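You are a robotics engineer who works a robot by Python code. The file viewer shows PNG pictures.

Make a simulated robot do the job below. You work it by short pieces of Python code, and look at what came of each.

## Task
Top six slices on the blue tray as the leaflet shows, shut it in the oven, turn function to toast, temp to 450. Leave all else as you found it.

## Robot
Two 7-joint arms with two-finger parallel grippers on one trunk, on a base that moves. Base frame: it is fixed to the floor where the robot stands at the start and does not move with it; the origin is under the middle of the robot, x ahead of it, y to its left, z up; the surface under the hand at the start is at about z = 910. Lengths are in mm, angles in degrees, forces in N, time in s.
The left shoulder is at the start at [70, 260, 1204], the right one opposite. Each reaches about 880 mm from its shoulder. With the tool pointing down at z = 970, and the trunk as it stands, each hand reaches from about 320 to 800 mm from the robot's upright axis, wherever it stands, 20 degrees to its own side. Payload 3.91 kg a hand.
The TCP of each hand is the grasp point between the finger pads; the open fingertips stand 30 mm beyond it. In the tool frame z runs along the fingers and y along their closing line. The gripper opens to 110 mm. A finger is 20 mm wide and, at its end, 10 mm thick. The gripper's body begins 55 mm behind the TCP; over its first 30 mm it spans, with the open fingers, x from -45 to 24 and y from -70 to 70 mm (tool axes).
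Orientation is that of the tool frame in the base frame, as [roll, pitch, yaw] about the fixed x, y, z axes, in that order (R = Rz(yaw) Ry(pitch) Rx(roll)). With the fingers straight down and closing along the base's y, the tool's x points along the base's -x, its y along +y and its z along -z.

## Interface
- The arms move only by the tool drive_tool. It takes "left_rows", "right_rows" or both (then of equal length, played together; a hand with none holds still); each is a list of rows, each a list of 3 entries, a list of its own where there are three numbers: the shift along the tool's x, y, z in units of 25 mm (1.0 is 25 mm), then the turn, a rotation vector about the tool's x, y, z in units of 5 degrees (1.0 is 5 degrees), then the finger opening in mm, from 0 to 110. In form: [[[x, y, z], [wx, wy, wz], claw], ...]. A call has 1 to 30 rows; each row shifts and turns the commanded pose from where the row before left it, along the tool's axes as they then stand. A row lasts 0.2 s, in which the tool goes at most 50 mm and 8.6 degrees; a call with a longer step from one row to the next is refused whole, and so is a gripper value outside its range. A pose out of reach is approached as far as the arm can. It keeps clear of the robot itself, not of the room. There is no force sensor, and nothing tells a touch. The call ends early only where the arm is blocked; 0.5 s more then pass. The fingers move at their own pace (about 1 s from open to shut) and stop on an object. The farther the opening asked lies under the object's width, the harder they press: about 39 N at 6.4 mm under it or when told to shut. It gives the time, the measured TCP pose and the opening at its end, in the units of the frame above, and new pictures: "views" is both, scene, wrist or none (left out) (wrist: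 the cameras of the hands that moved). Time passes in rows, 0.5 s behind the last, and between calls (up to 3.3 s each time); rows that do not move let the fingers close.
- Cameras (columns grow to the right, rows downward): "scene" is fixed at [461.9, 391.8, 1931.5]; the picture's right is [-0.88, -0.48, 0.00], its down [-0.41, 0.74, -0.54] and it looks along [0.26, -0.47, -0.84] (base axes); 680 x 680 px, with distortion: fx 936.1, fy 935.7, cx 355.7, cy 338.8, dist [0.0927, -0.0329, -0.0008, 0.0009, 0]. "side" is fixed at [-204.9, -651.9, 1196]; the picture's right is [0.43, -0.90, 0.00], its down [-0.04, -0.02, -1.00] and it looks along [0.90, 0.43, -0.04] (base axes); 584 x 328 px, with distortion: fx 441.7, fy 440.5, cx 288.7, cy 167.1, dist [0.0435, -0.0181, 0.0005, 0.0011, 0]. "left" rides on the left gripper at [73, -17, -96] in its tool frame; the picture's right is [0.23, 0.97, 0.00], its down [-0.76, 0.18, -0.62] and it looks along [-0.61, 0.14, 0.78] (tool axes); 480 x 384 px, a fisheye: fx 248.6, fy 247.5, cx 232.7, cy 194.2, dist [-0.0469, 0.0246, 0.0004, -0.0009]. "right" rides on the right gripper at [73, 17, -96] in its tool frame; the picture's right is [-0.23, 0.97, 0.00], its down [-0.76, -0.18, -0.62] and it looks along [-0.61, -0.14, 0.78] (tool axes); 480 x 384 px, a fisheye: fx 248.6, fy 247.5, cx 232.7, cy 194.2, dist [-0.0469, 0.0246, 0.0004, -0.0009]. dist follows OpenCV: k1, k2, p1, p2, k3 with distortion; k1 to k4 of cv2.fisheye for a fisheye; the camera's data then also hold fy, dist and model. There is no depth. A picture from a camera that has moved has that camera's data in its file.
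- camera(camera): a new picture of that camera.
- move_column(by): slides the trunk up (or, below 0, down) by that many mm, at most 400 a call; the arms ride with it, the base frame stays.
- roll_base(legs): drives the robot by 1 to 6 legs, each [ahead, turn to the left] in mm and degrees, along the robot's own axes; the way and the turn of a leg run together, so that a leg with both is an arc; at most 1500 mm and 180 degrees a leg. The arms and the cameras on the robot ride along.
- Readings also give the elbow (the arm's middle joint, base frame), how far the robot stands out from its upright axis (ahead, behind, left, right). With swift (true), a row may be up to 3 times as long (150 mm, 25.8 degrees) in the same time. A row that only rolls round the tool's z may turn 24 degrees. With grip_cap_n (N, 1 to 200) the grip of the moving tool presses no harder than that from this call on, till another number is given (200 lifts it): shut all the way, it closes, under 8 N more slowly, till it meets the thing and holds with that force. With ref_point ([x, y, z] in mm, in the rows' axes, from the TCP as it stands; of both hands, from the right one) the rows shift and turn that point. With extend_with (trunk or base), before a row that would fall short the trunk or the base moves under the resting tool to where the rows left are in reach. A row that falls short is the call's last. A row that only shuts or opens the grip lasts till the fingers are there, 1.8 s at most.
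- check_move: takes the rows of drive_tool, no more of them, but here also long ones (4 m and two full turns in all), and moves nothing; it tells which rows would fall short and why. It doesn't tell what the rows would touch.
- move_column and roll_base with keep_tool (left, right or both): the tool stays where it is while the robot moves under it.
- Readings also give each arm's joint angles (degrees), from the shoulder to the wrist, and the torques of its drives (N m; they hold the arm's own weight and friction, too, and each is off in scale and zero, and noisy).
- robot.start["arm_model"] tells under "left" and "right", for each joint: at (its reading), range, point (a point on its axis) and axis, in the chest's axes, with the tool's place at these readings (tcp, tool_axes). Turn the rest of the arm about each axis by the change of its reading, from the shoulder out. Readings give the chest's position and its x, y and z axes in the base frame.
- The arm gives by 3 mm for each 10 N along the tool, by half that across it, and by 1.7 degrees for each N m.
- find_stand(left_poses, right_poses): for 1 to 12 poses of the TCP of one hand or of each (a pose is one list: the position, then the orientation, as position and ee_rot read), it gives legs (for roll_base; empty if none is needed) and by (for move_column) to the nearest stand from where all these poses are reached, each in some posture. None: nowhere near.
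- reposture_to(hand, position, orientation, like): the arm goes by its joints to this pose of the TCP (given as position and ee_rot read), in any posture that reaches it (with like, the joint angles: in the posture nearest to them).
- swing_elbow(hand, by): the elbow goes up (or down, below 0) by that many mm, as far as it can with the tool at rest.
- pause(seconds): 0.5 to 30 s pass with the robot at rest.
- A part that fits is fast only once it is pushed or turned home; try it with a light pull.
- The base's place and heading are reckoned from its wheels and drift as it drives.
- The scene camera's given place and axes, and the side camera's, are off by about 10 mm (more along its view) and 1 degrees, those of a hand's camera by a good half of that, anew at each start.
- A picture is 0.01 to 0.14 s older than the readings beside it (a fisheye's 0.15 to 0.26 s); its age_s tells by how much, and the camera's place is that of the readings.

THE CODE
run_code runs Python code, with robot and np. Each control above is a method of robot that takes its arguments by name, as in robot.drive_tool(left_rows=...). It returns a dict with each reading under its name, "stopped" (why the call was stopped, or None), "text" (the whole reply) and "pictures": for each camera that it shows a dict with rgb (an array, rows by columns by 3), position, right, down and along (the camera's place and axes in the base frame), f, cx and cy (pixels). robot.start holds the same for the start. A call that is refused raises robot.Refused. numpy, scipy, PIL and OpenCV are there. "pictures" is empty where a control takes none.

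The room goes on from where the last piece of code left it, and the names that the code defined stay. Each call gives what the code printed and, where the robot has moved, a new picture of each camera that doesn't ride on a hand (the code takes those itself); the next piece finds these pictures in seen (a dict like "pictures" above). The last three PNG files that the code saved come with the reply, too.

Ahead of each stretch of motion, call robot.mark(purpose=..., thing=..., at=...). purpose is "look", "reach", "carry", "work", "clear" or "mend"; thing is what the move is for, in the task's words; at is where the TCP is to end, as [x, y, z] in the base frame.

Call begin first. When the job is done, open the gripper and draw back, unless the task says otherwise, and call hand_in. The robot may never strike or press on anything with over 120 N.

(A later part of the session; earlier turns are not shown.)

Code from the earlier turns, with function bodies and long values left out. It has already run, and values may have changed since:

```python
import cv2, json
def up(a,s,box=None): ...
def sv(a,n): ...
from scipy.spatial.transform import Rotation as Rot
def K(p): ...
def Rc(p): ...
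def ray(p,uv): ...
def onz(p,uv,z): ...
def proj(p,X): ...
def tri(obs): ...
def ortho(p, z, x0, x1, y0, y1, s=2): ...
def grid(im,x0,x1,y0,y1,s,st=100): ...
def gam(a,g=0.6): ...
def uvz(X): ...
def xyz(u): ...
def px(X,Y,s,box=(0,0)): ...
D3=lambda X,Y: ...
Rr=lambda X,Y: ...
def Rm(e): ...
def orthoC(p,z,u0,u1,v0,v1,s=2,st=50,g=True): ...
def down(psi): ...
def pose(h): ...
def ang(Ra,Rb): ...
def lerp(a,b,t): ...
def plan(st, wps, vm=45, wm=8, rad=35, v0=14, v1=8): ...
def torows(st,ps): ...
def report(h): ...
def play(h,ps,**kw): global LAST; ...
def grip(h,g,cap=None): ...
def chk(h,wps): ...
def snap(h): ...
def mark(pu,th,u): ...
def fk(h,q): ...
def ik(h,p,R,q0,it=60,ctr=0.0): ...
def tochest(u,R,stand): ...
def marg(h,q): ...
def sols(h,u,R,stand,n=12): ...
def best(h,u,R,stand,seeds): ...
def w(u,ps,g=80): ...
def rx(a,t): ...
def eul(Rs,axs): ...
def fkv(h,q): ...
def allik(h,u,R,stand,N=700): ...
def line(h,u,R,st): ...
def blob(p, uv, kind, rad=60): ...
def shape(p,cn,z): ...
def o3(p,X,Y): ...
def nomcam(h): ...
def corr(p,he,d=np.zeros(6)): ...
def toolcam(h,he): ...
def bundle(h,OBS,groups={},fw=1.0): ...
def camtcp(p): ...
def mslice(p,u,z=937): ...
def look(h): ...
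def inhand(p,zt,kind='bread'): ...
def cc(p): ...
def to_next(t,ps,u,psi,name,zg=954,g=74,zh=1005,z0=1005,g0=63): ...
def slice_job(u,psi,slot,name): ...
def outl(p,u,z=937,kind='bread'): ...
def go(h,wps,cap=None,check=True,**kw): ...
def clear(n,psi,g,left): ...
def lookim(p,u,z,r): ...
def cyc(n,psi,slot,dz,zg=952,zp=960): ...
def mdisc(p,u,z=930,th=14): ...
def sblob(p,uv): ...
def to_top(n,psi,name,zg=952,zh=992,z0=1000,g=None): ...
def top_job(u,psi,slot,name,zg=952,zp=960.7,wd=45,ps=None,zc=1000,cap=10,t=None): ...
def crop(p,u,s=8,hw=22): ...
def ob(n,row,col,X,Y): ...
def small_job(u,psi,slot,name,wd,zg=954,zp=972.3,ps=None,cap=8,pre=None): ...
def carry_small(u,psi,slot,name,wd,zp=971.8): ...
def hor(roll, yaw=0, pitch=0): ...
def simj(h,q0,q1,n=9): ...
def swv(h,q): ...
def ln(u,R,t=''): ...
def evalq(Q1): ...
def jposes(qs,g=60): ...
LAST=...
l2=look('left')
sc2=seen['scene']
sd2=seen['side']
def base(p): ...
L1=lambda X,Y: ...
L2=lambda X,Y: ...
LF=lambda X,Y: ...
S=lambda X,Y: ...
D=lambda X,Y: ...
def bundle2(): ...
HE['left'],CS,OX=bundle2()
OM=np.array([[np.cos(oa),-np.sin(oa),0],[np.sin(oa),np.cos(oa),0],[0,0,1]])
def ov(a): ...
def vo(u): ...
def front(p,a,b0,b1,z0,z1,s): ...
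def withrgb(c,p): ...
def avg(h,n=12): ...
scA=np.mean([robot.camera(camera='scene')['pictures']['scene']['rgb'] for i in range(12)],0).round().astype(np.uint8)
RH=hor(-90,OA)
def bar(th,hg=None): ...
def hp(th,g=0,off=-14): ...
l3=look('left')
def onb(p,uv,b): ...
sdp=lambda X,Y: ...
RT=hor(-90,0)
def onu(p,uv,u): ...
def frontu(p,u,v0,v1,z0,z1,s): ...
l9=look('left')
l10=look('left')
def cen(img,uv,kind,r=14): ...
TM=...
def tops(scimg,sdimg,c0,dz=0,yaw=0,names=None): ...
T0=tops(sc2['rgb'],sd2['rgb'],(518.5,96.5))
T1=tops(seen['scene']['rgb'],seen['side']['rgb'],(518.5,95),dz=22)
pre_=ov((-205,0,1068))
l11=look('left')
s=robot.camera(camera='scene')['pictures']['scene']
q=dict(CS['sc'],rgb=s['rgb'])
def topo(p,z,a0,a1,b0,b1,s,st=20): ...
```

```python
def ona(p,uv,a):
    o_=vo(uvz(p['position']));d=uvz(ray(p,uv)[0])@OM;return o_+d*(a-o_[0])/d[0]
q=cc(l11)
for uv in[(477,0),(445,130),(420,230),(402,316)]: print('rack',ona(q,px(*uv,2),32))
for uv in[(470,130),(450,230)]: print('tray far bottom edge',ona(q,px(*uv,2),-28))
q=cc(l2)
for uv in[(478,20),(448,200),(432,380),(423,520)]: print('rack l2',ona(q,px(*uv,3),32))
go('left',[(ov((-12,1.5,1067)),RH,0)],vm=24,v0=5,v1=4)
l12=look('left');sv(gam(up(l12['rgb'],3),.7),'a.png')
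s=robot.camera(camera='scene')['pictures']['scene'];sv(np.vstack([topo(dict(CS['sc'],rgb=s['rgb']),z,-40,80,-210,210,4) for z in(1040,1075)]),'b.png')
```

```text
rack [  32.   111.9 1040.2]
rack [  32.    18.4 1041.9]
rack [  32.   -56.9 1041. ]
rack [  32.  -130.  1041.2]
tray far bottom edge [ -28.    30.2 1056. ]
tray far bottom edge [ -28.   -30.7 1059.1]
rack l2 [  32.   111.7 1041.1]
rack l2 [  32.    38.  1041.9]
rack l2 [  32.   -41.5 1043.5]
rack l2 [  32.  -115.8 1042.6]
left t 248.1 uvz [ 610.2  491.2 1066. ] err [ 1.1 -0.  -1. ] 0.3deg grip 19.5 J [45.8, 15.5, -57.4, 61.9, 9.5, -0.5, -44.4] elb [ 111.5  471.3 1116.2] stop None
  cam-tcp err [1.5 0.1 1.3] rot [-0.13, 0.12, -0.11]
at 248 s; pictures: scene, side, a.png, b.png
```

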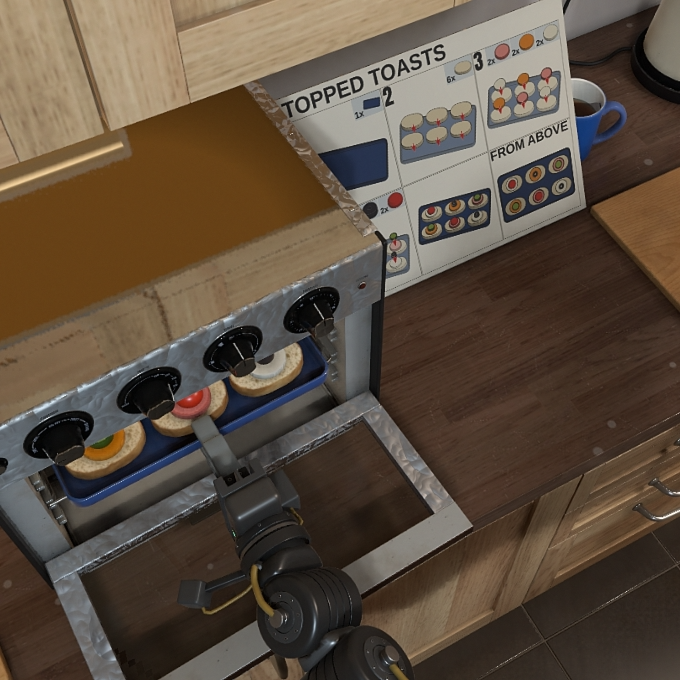

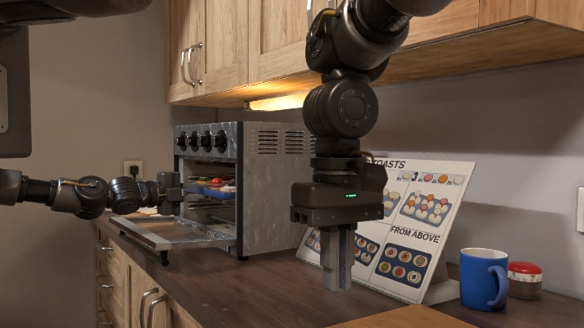

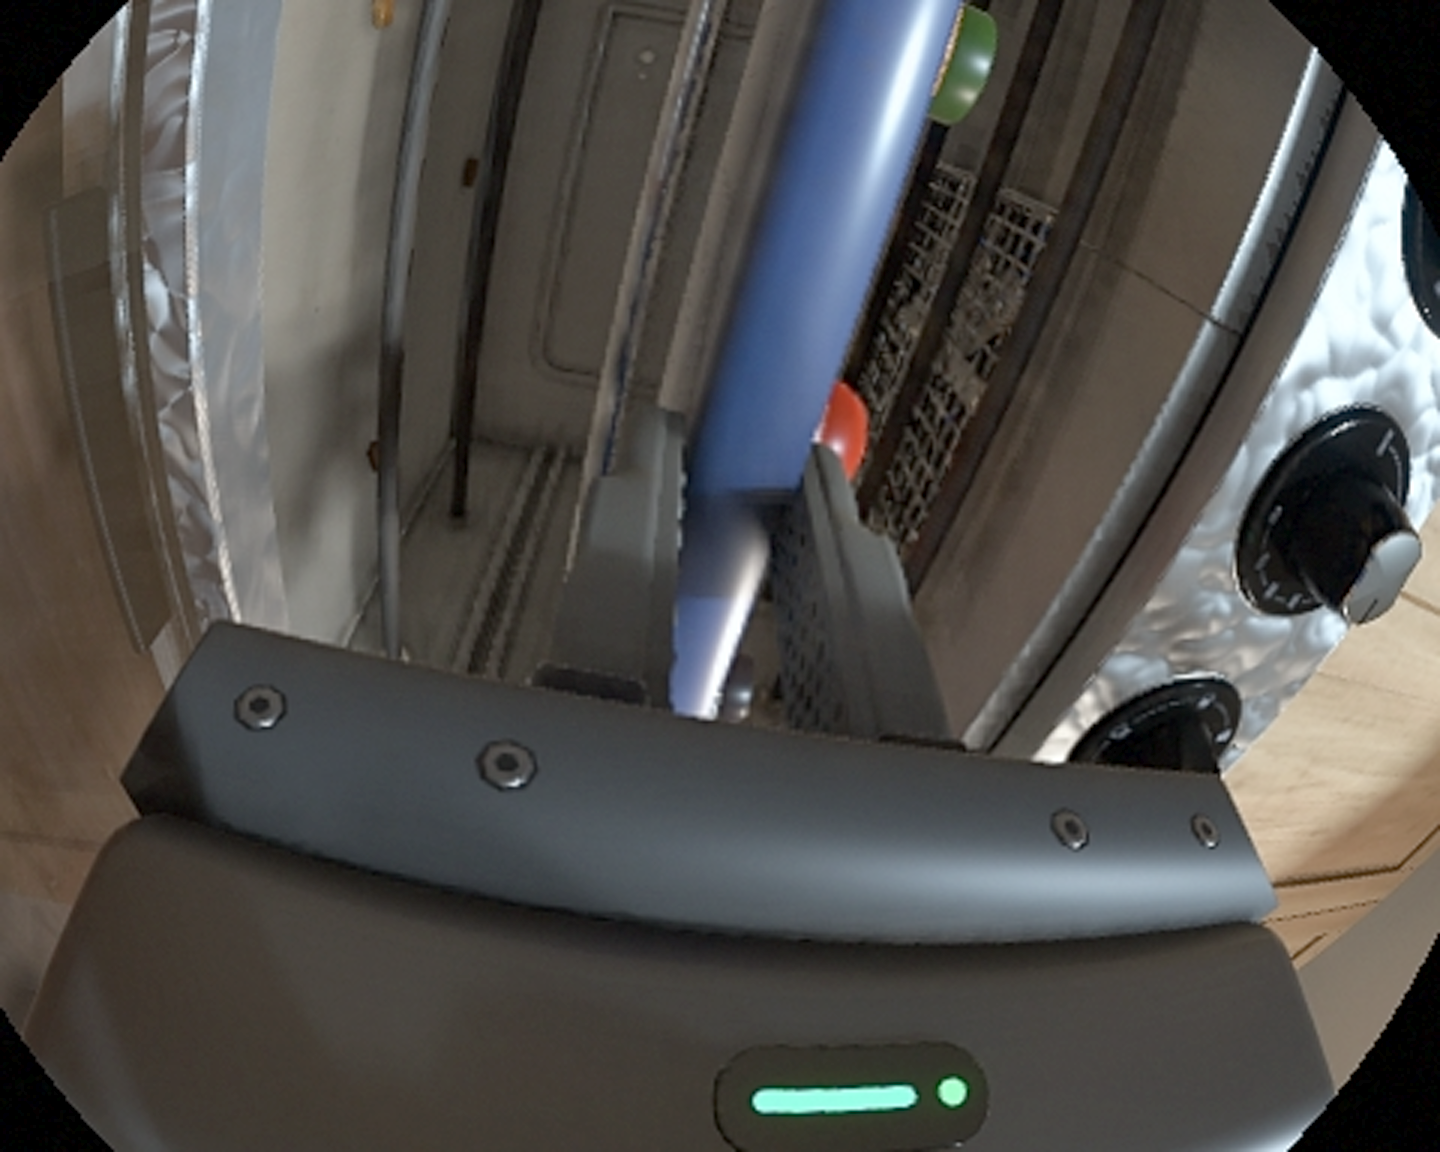

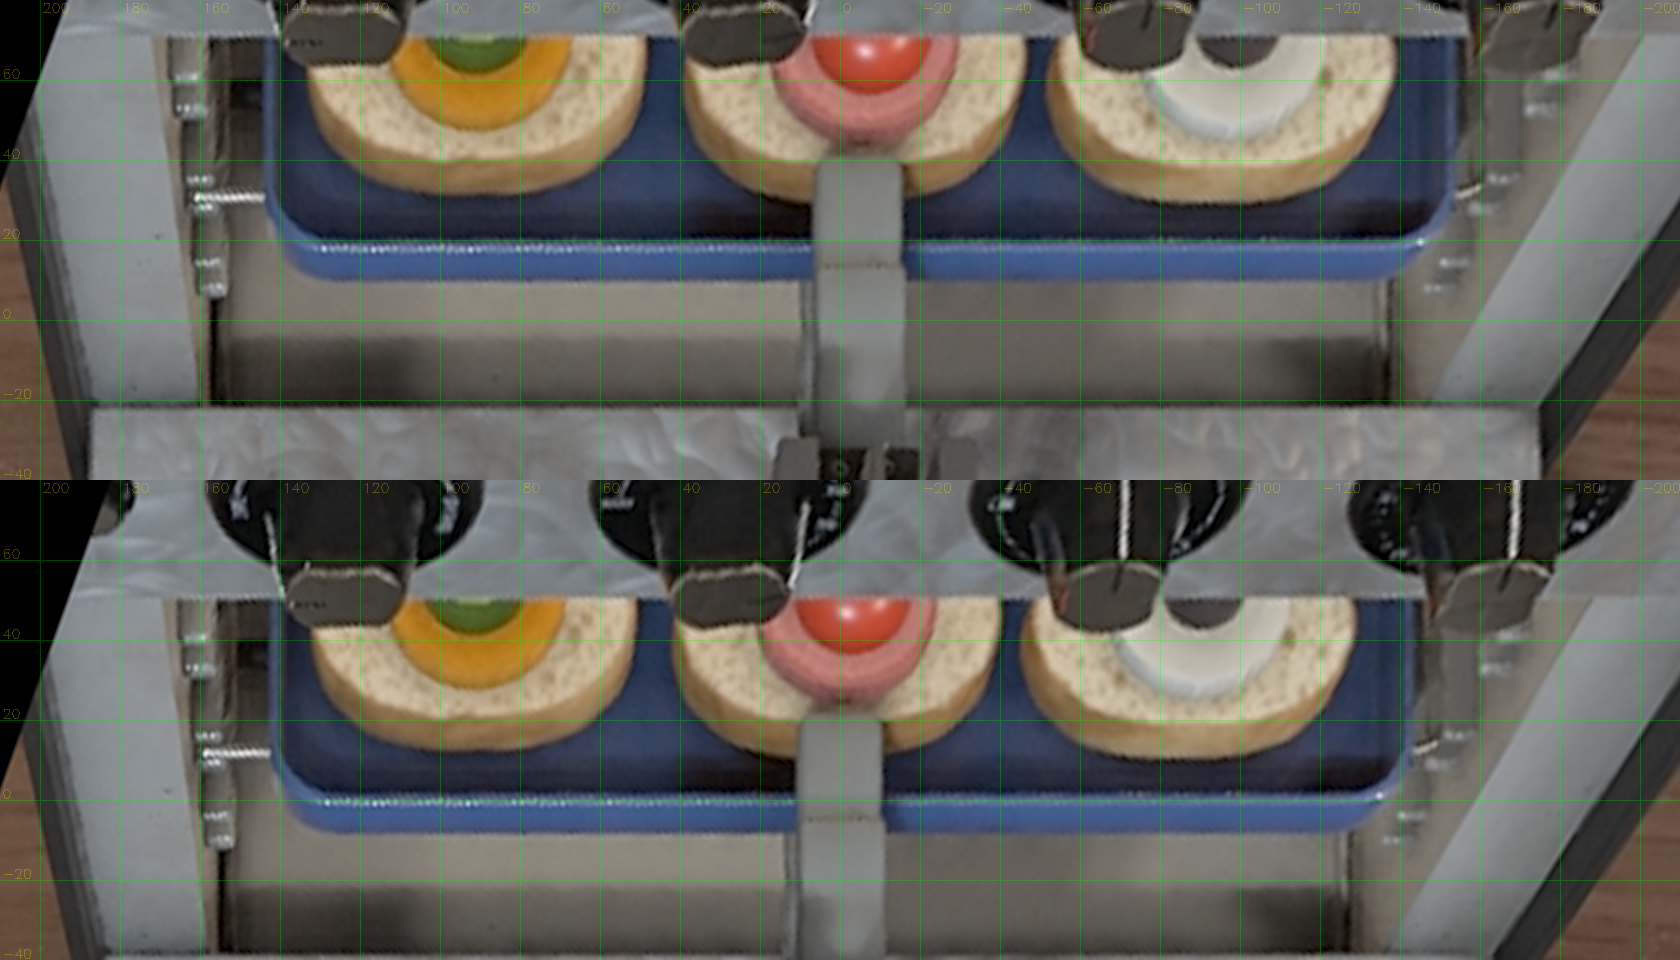

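```python
q=cc(l12)
for uv in[(685,40),(640,200),(607,370)]: print('rack',ona(q,px(*uv,3),31.5))
for uv in[(742,40),(700,200),(665,370)]: print('tray far',ona(q,px(*uv,3),165))
go('left',[(ov((-11,1.5,1053.5)),RH,0)],vm=6,v0=3,v1=2.5);print(LAST['left_joint torques'])
l13=look('left');sv(gam(up(l13['rgb'],3),.7),'a.png')
```

```text
rack [  31.5   78.3 1039.9]
rack [  31.5   46.2 1039.2]
rack [  31.5   10.6 1040. ]
tray far [ 165.    92.3 1052.7]
tray far [ 165.    29.3 1053.4]
tray far [ 165.   -40.4 1056.4]
left t 249.1 uvz [ 610.4  491.5 1052.8] err [ 0.3  0.2 -0.7] 0.3deg grip 19.5 J [45.3, 14.6, -57.5, 59.4, 10.2, 1.6, -44.7] elb [ 113.3  463.8 1112.8] stop None
[38.13, 0.41, 8.95, 7.41, 3.38, 1.57, -0.17]
  cam-tcp err [-0.5 -1.2  1. ] rot [-0.19, 0.21, -0.05]
at 249 s; pictures: scene, side, a.png
```

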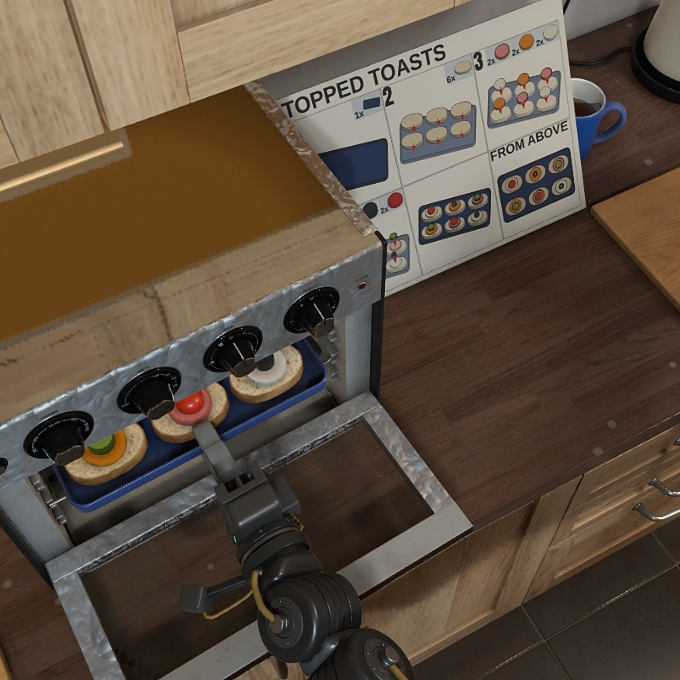

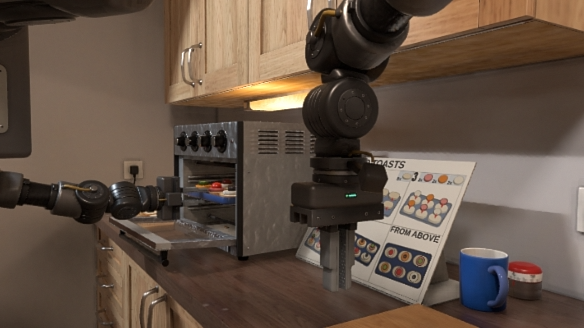

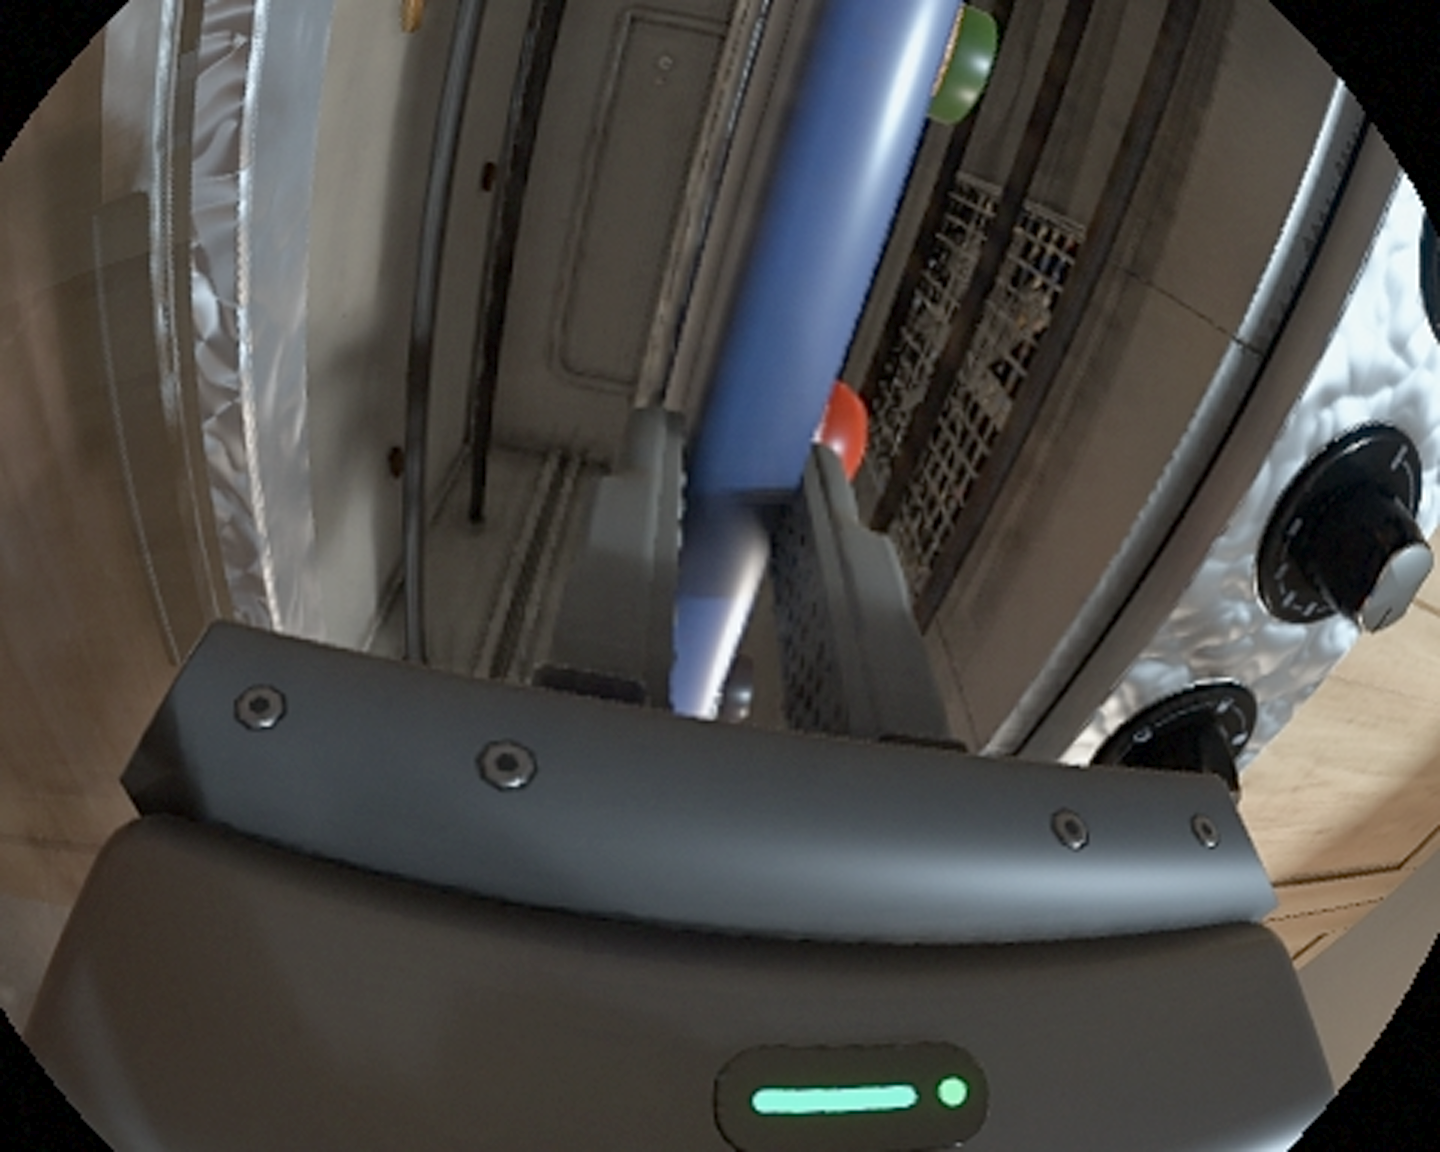

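```python
go('left',[(ov((-11,1.5,1051.5)),RH,0)],vm=6,v0=3,v1=2.5);print(LAST['left_joint torques'])
mark('clear','blue tray',ov((-42,1.5,1051)))
grip('left',32)
l14=look('left');sv(gam(up(l14['rgb'],2),.7),'a.png')
go('left',[(ov((-44,1.5,1051)),RH,32),(ov((-44,0.5,1075.5)),RH,32)],vm=16,v0=6,v1=6,rad=6)
l15=look('left');sv(gam(up(l15['rgb'],2),.7),'b.png')
s=robot.camera(camera='scene')['pictures']['scene'];sv(topo(dict(CS['sc'],rgb=s['rgb']),1061,-40,80,-210,210,4),'c.png')
```

```text
left t 249.5 uvz [ 610.   490.5 1052.5] err [-0.1 -0.8  1. ] 0.1deg grip 19.5 J [45.2, 14.6, -57.6, 59.1, 10.4, 2.1, -44.8] elb [ 113.3  463.8 1112.8] stop None
[37.78, -0.25, 7.85, 7.07, 3.15, 1.46, -0.22]
left t 251.1 uvz [ 609.1  491.2 1050.8] err [-1.1 -0.1 -0.7] 0.1deg grip 31.7 J [45.2, 14.4, -57.5, 58.7, 10.4, 2.3, -44.8] elb [ 111.7  461.1 1112.5] stop None
  cam-tcp err [0.  0.3 1.2] rot [-0.09, 0.13, -0.04]
left t 252.6 uvz [ 576.6  488.3 1076.7] err [-0.6 -0.2  1.2] 0.0deg grip 31.7 J [42.4, 20.7, -56.8, 72.8, 10.0, -5.3, -44.9] elb [  78.8  489.4 1106.1] stop None
  cam-tcp err [-0.5  0.2  0.8] rot [-0.14, 0.04, -0.1]
at 253 s; pictures: scene, side, a.png, b.png, c.png
```

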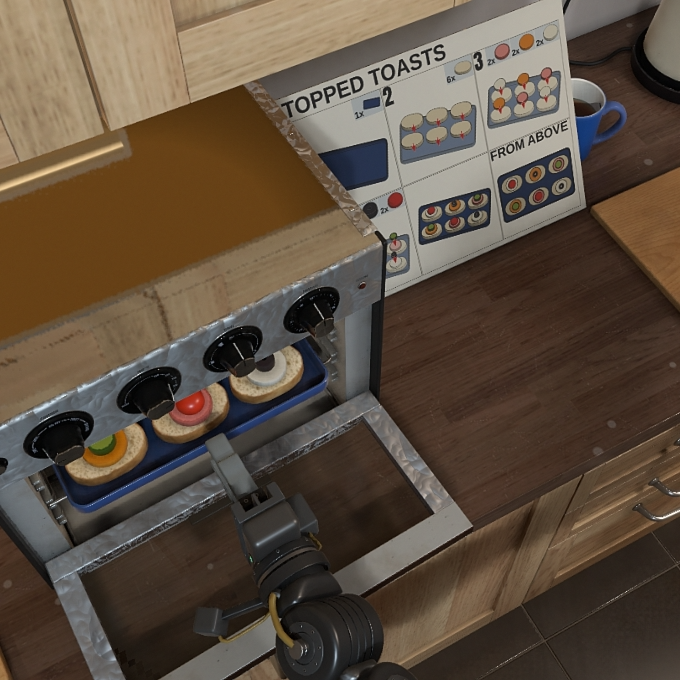

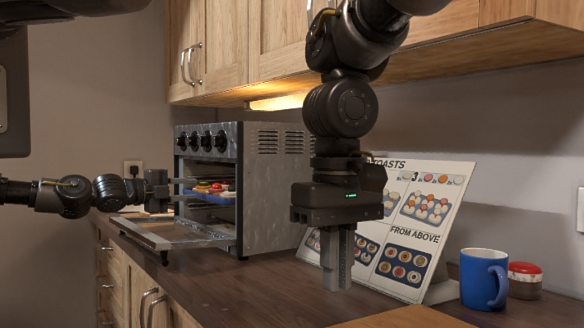

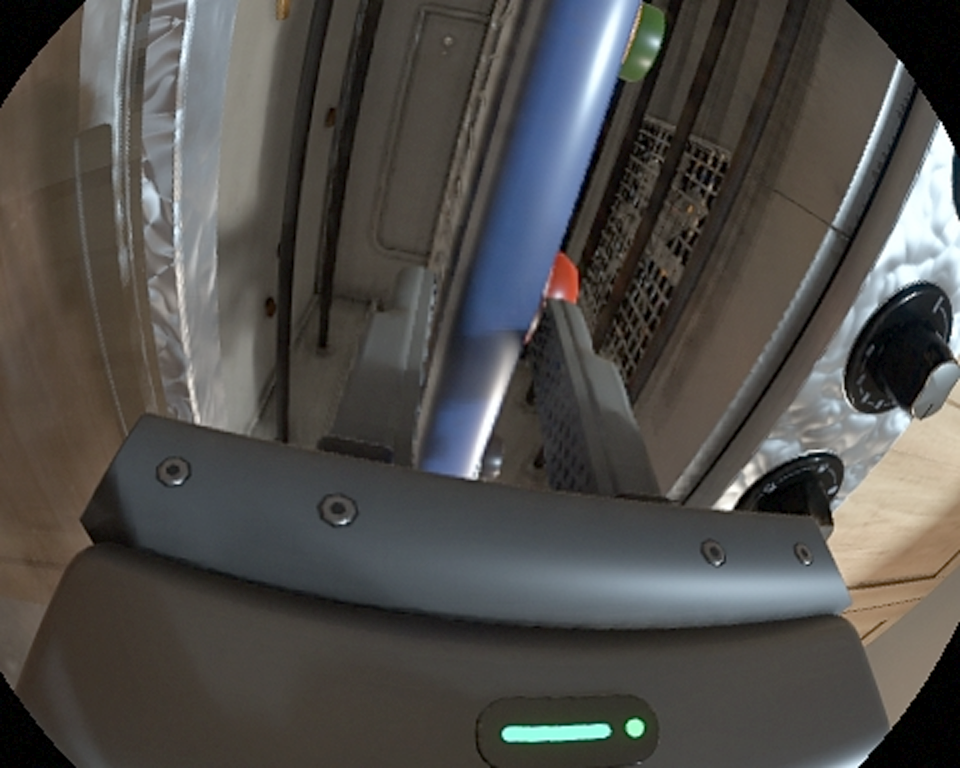

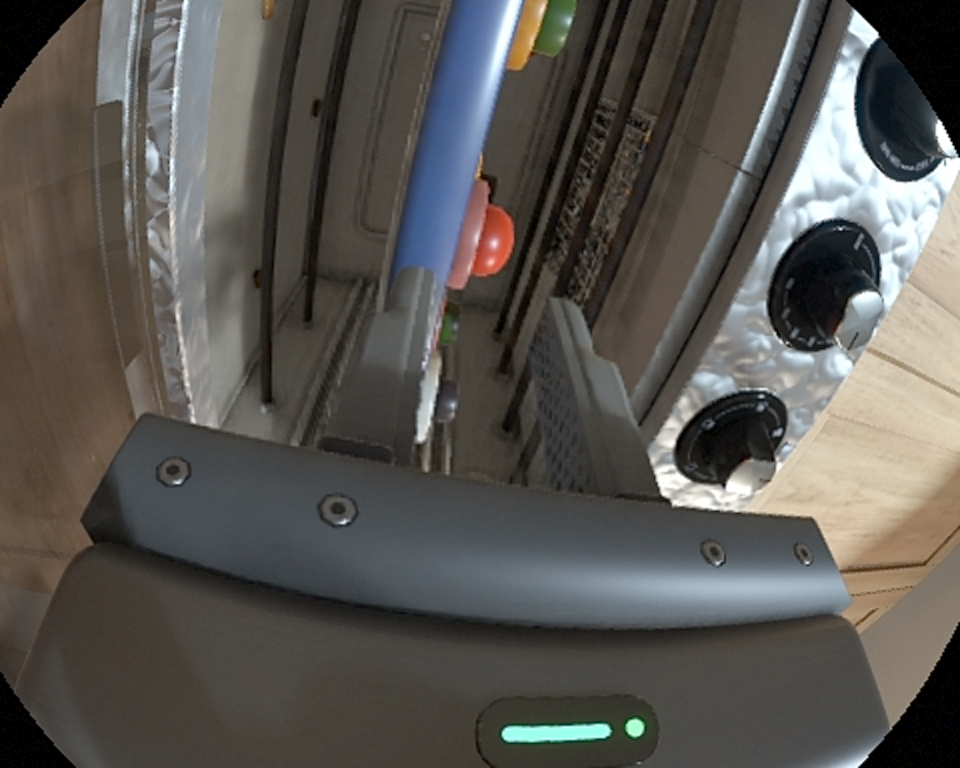

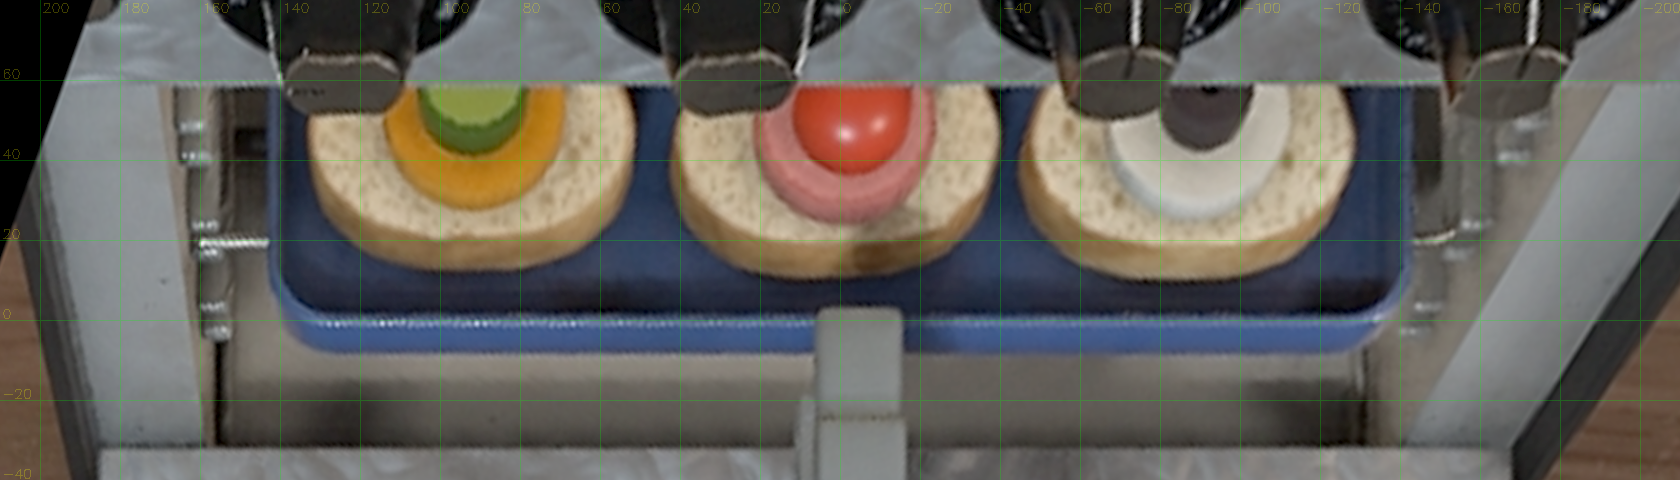

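```python
back=[vo(uvz(onz(cc(l2),px(*uv,3),1041))) for uv in[(585,35),(558,165),(533,310)]];print(back)
assert min(b[0] for b in back)>230
mark('work','blue tray',ov((19,0.5,1074.5)))
go('left',[(ov((19,0.8,1074.3)),RH,32)],vm=9,v0=5,v1=4);print(LAST['left_joint torques'])
mark('clear','blue tray',ov((-150,0,1075)))
go('left',[(ov((-120,0,1078)),RH,30)],v1=25)
l16=look('left');sv(gam(up(l16['rgb'],3),.65),'b.png')
s=robot.camera(camera='scene')['pictures']['scene'];sv(topo(dict(CS['sc'],rgb=s['rgb']),1042,-40,80,-210,210,4),'c.png')
```

```text
[array([ 277.5,  123.3, 1041. ]), array([ 286.6,   24. , 1041. ]), array([ 294.3,  -94.1, 1041. ])]
left t 254.6 uvz [ 638.4  490.5 1074.4] err [-1.7 -1.7  0.1] 0.1deg grip 31.7 J [49.2, 10.9, -56.8, 53.1, 8.2, 2.7, -44.5] elb [ 145.3  452.7 1127.5] stop None
[35.04, 0.37, 5.16, 5.38, 1.59, 0.7, -0.07]
left t 256.4 uvz [ 503.2  482.3 1077.2] err [ 1.8 -1.6 -0.8] 0.3deg grip 30.5 J [35.3, 30.2, -57.0, 90.0, 13.6, -11.1, -45.6] elb [   7.   511.  1096.5] stop None
  cam-tcp err [ 1.9 -2.1  0.6] rot [-0.26, 0.03, 0.21]
at 256 s; pictures: scene, side, b.png, c.png
```

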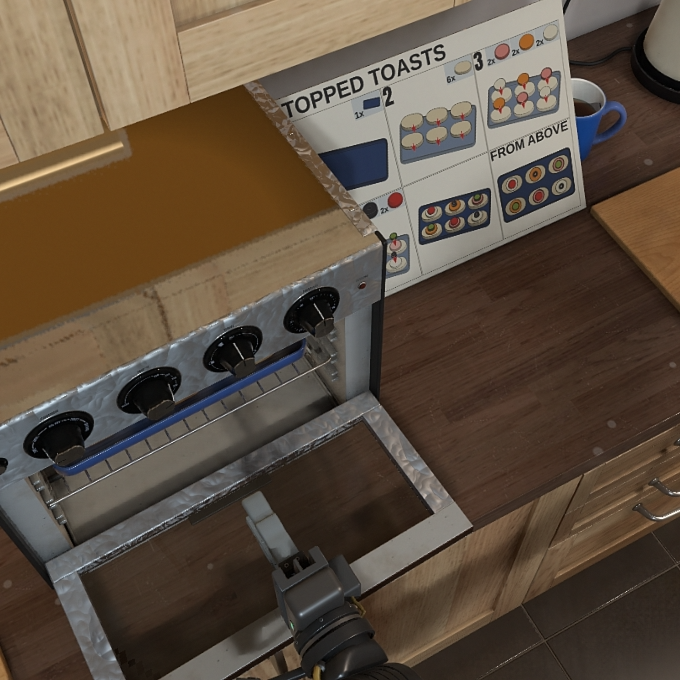

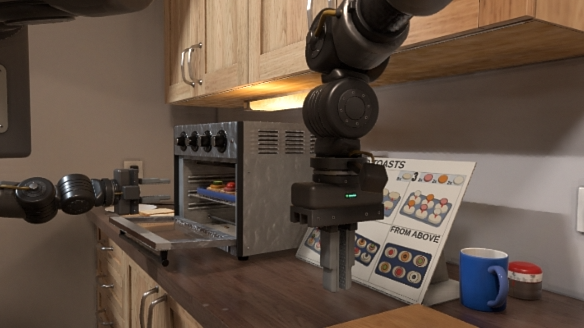

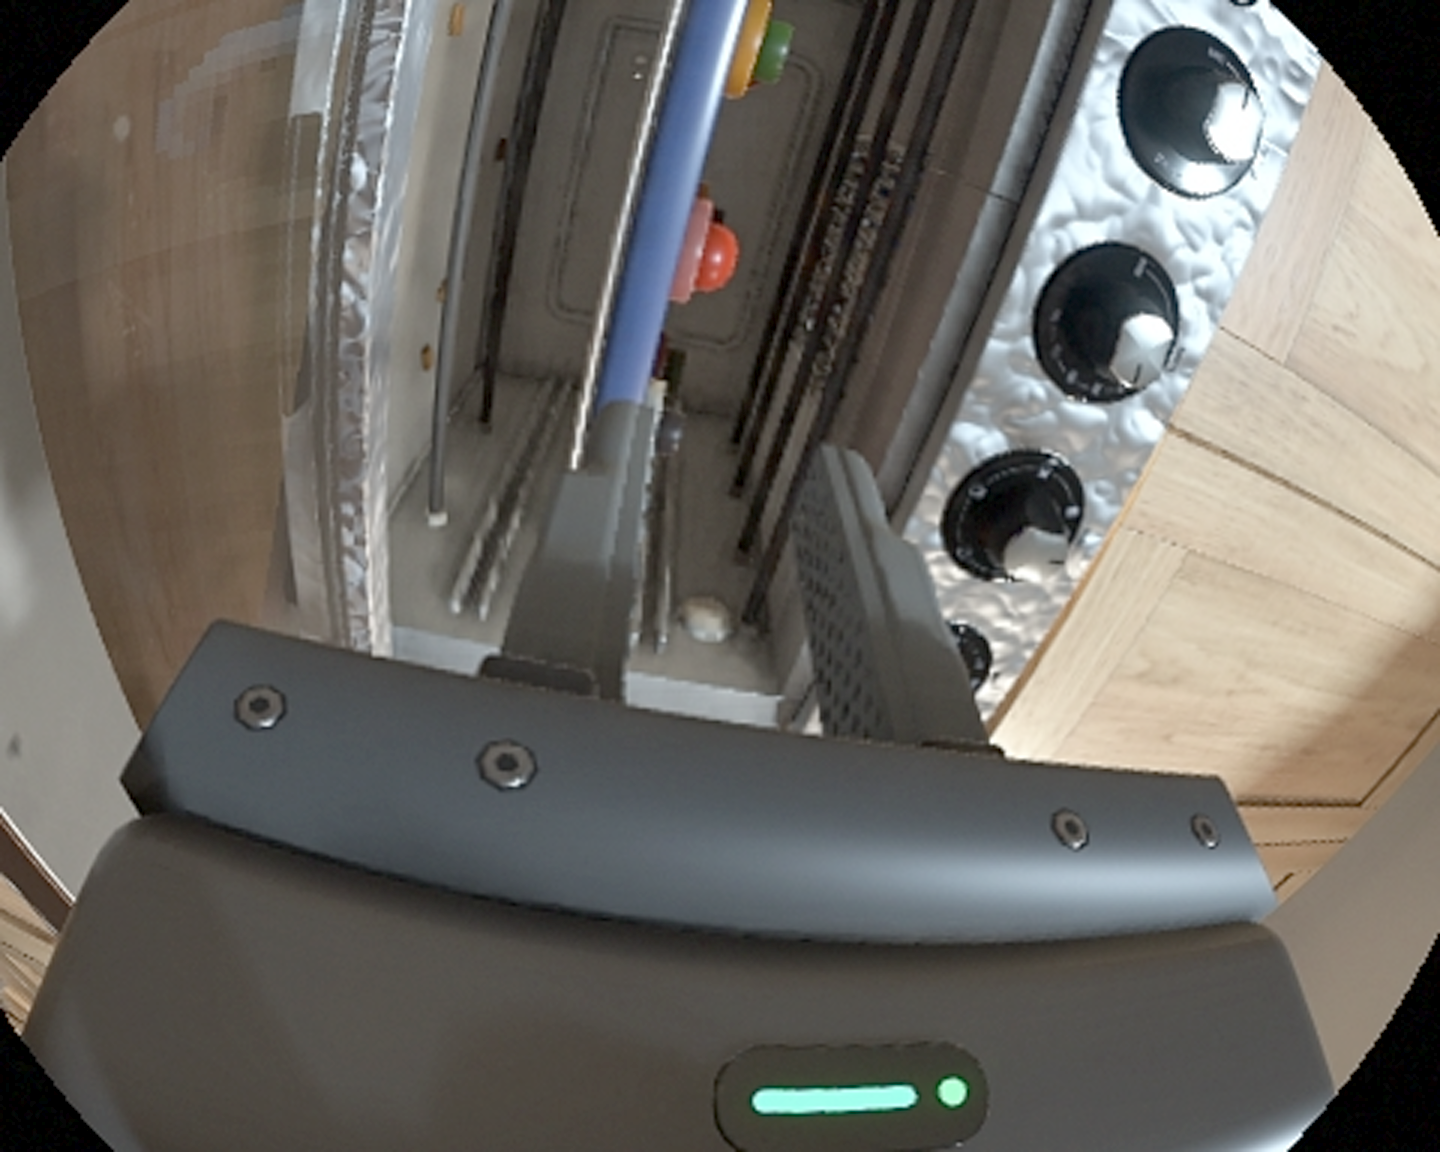

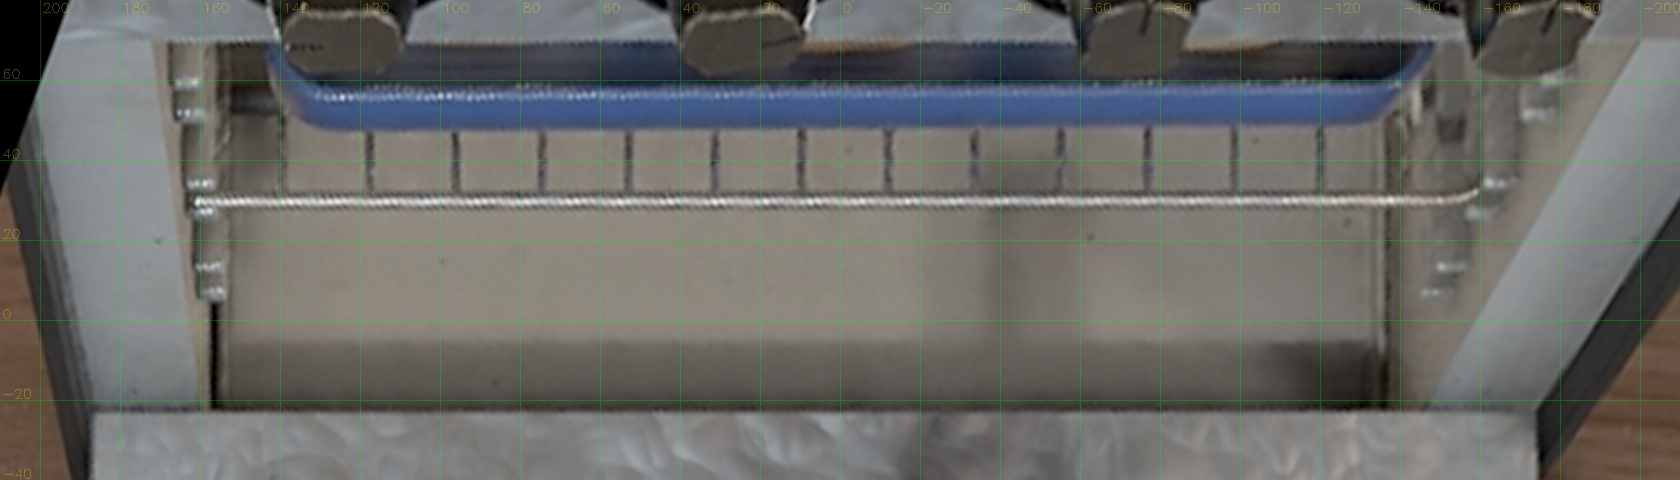

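```python
mark('reach','oven door handle',hp(84)[0])
go('left',[(ov((-262,0,1070)),RH,28),(ov((-262,0,934.3)),RH,24),(ov((-212,0,934.3)),RH,24)],rad=45,v0=20,v1=6)
l17=look('left');q=cc(l17);im=gam(up(l17['rgb'],3),.7)
for b in np.arange(-170,171,10):
    for dz in(-7.5,7.5):
        p_=proj(q,xyz(ov((bar(84)[0],b,bar(84)[1]+dz))));cv2.circle(im,(int(p_[0]*3+1),int(p_[1]*3+1)),2,(255,0,0),-1)
sv(im,'a.png');print(bar(84))
```

```text
left t 258.8 uvz [408.5 479.6 934.8] err [-1.   0.8  0.5] 0.3deg grip 24.5 J [20.3, 31.5, -58.7, 80.0, 23.8, 9.4, -49.3] elb [ -66.   473.5 1051.6] stop None
  cam-tcp err [-0.9  0.7  1.2] rot [0.18, -0.11, -0.39]
[-161.6  934.6]
at 259 s; pictures: scene, side, a.png
```

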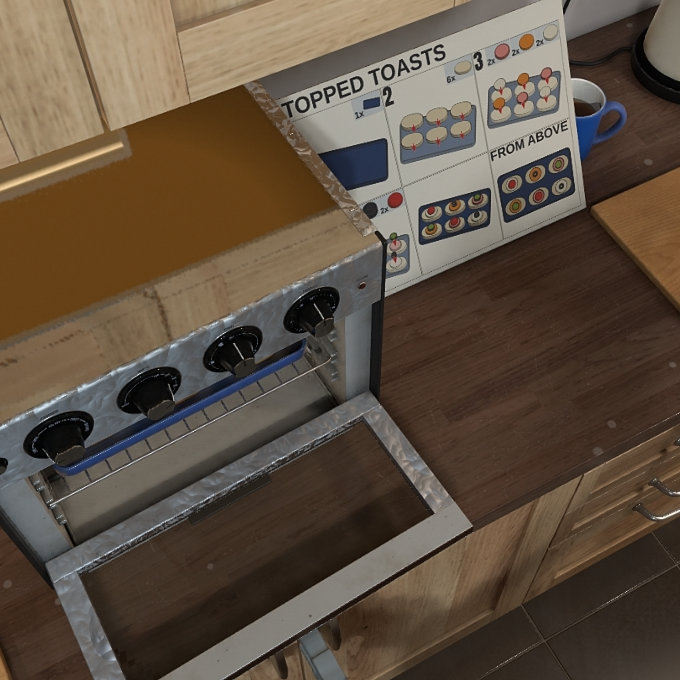

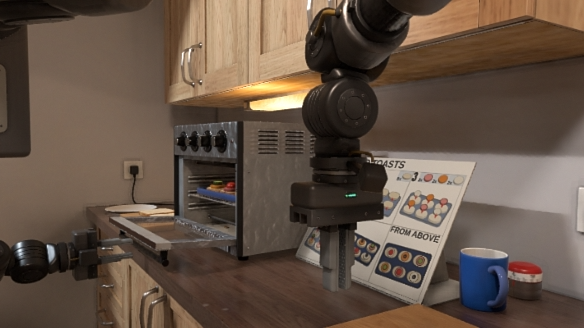

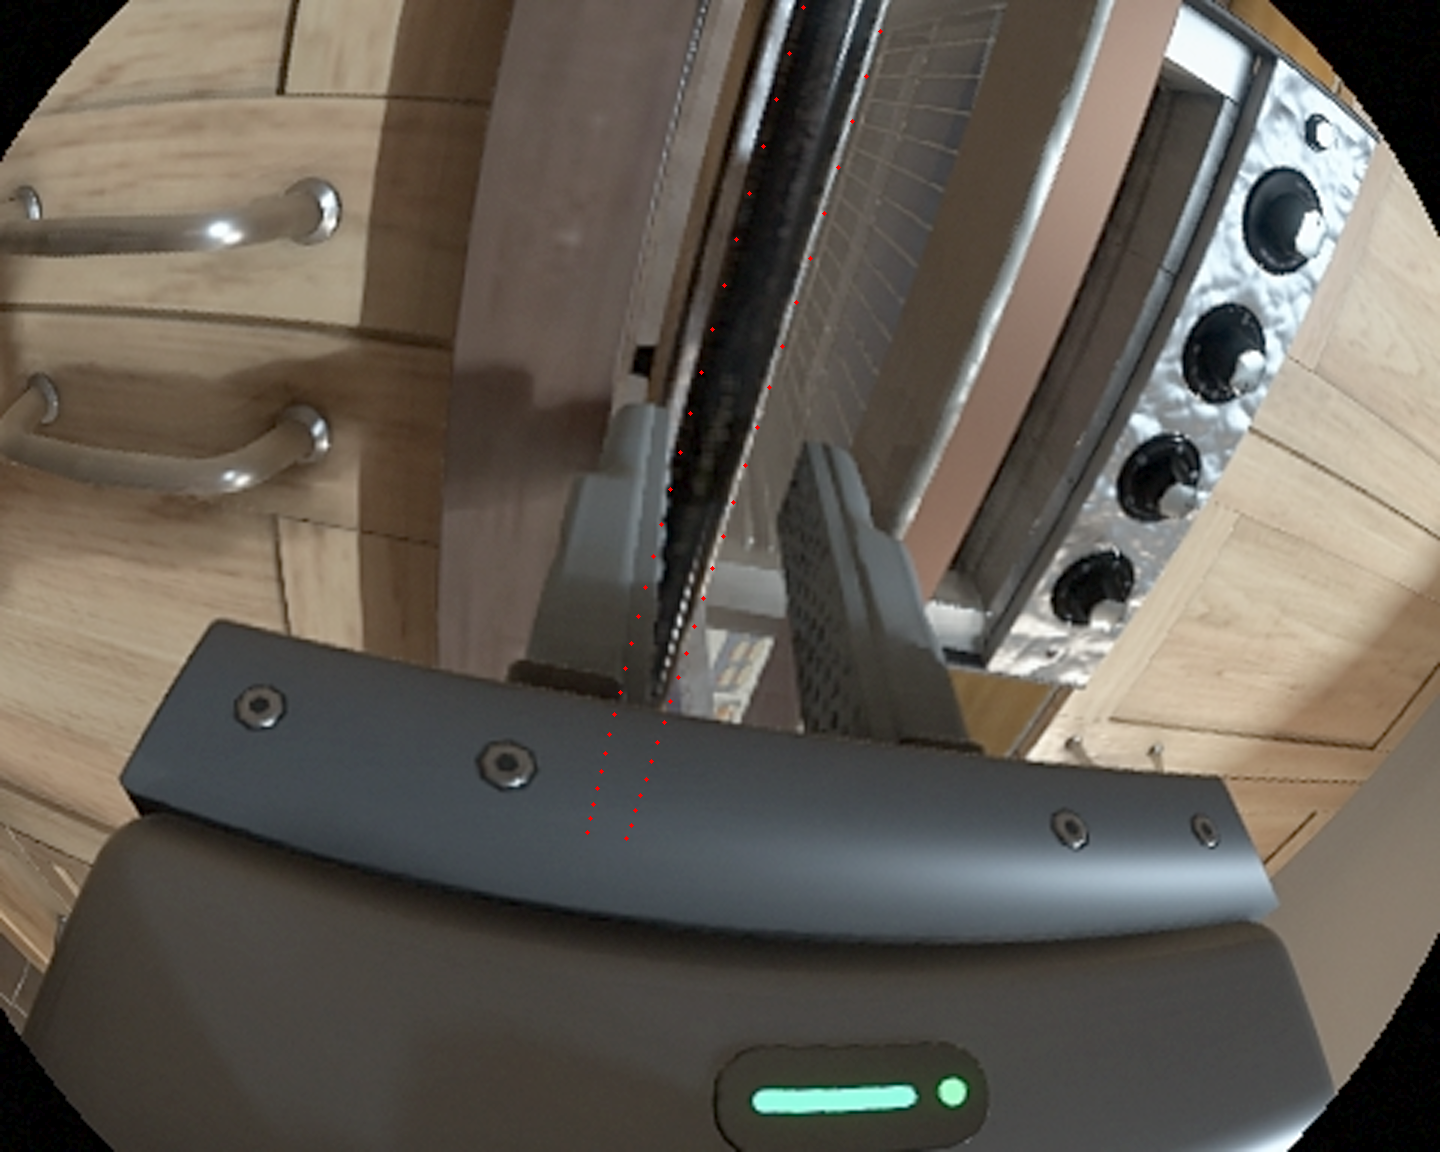

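```python
go('left',[(ov((-176.5,0,934)),RH,24)],vm=16,v1=5)
grip('left',0,cap=22);assert 12<LAST['left_grip_width']<18
mark('work','oven door',hp(0)[0])
go('left',[hp(t,0,-15) for t in(80,75,70,65,60,55,50,45,40,35,30,25,20,15,10,5,2)],rad=0,vm=18,v0=5,v1=4);print(LAST['left_joint torques'])
l18=look('left');sv(np.hstack([gam(up(p['rgb'],2),.7) for p in(l3,l18)]),'a.png')
s=robot.camera(camera='scene')['pictures']['scene'];sv(np.hstack([gam(up(x,8,(320,280,410,370)),.7) for x in(scA,s['rgb'])]),'b.png')
```

```text
left t 259.9 uvz [446.6 480.5 932.8] err [ 1.6 -0.3 -1.2] 0.3deg grip 24.5 J [24.2, 27.0, -58.6, 73.3, 21.7, 10.4, -48.8] elb [ -28.3  466.1 1053.8] stop None
left t 260.9 uvz [444.9 482.4 932.7] err [-0.1  1.6 -1.3] 0.2deg grip 15.7 J [23.9, 26.9, -58.4, 73.5, 22.1, 9.9, -49.0] elb [ -28.6  467.7 1050.8] stop None
left t 264.3 uvz [ 564.1  486.5 1125.8] err [ 0.6 -0.7 -0.3] 0.2deg grip 15.7 J [43.8, 24.6, -55.3, 83.0, 6.8, -13.3, -43.3] elb [  64.9  512.2 1120.1] stop None
[27.66, 2.68, 6.51, 5.42, 1.44, 0.65, -0.05]
  cam-tcp err [ 1.1 -0.5 -0. ] rot [-0.08, 0.28, -0.17]
at 264 s; pictures: scene, side, a.png, b.png
```

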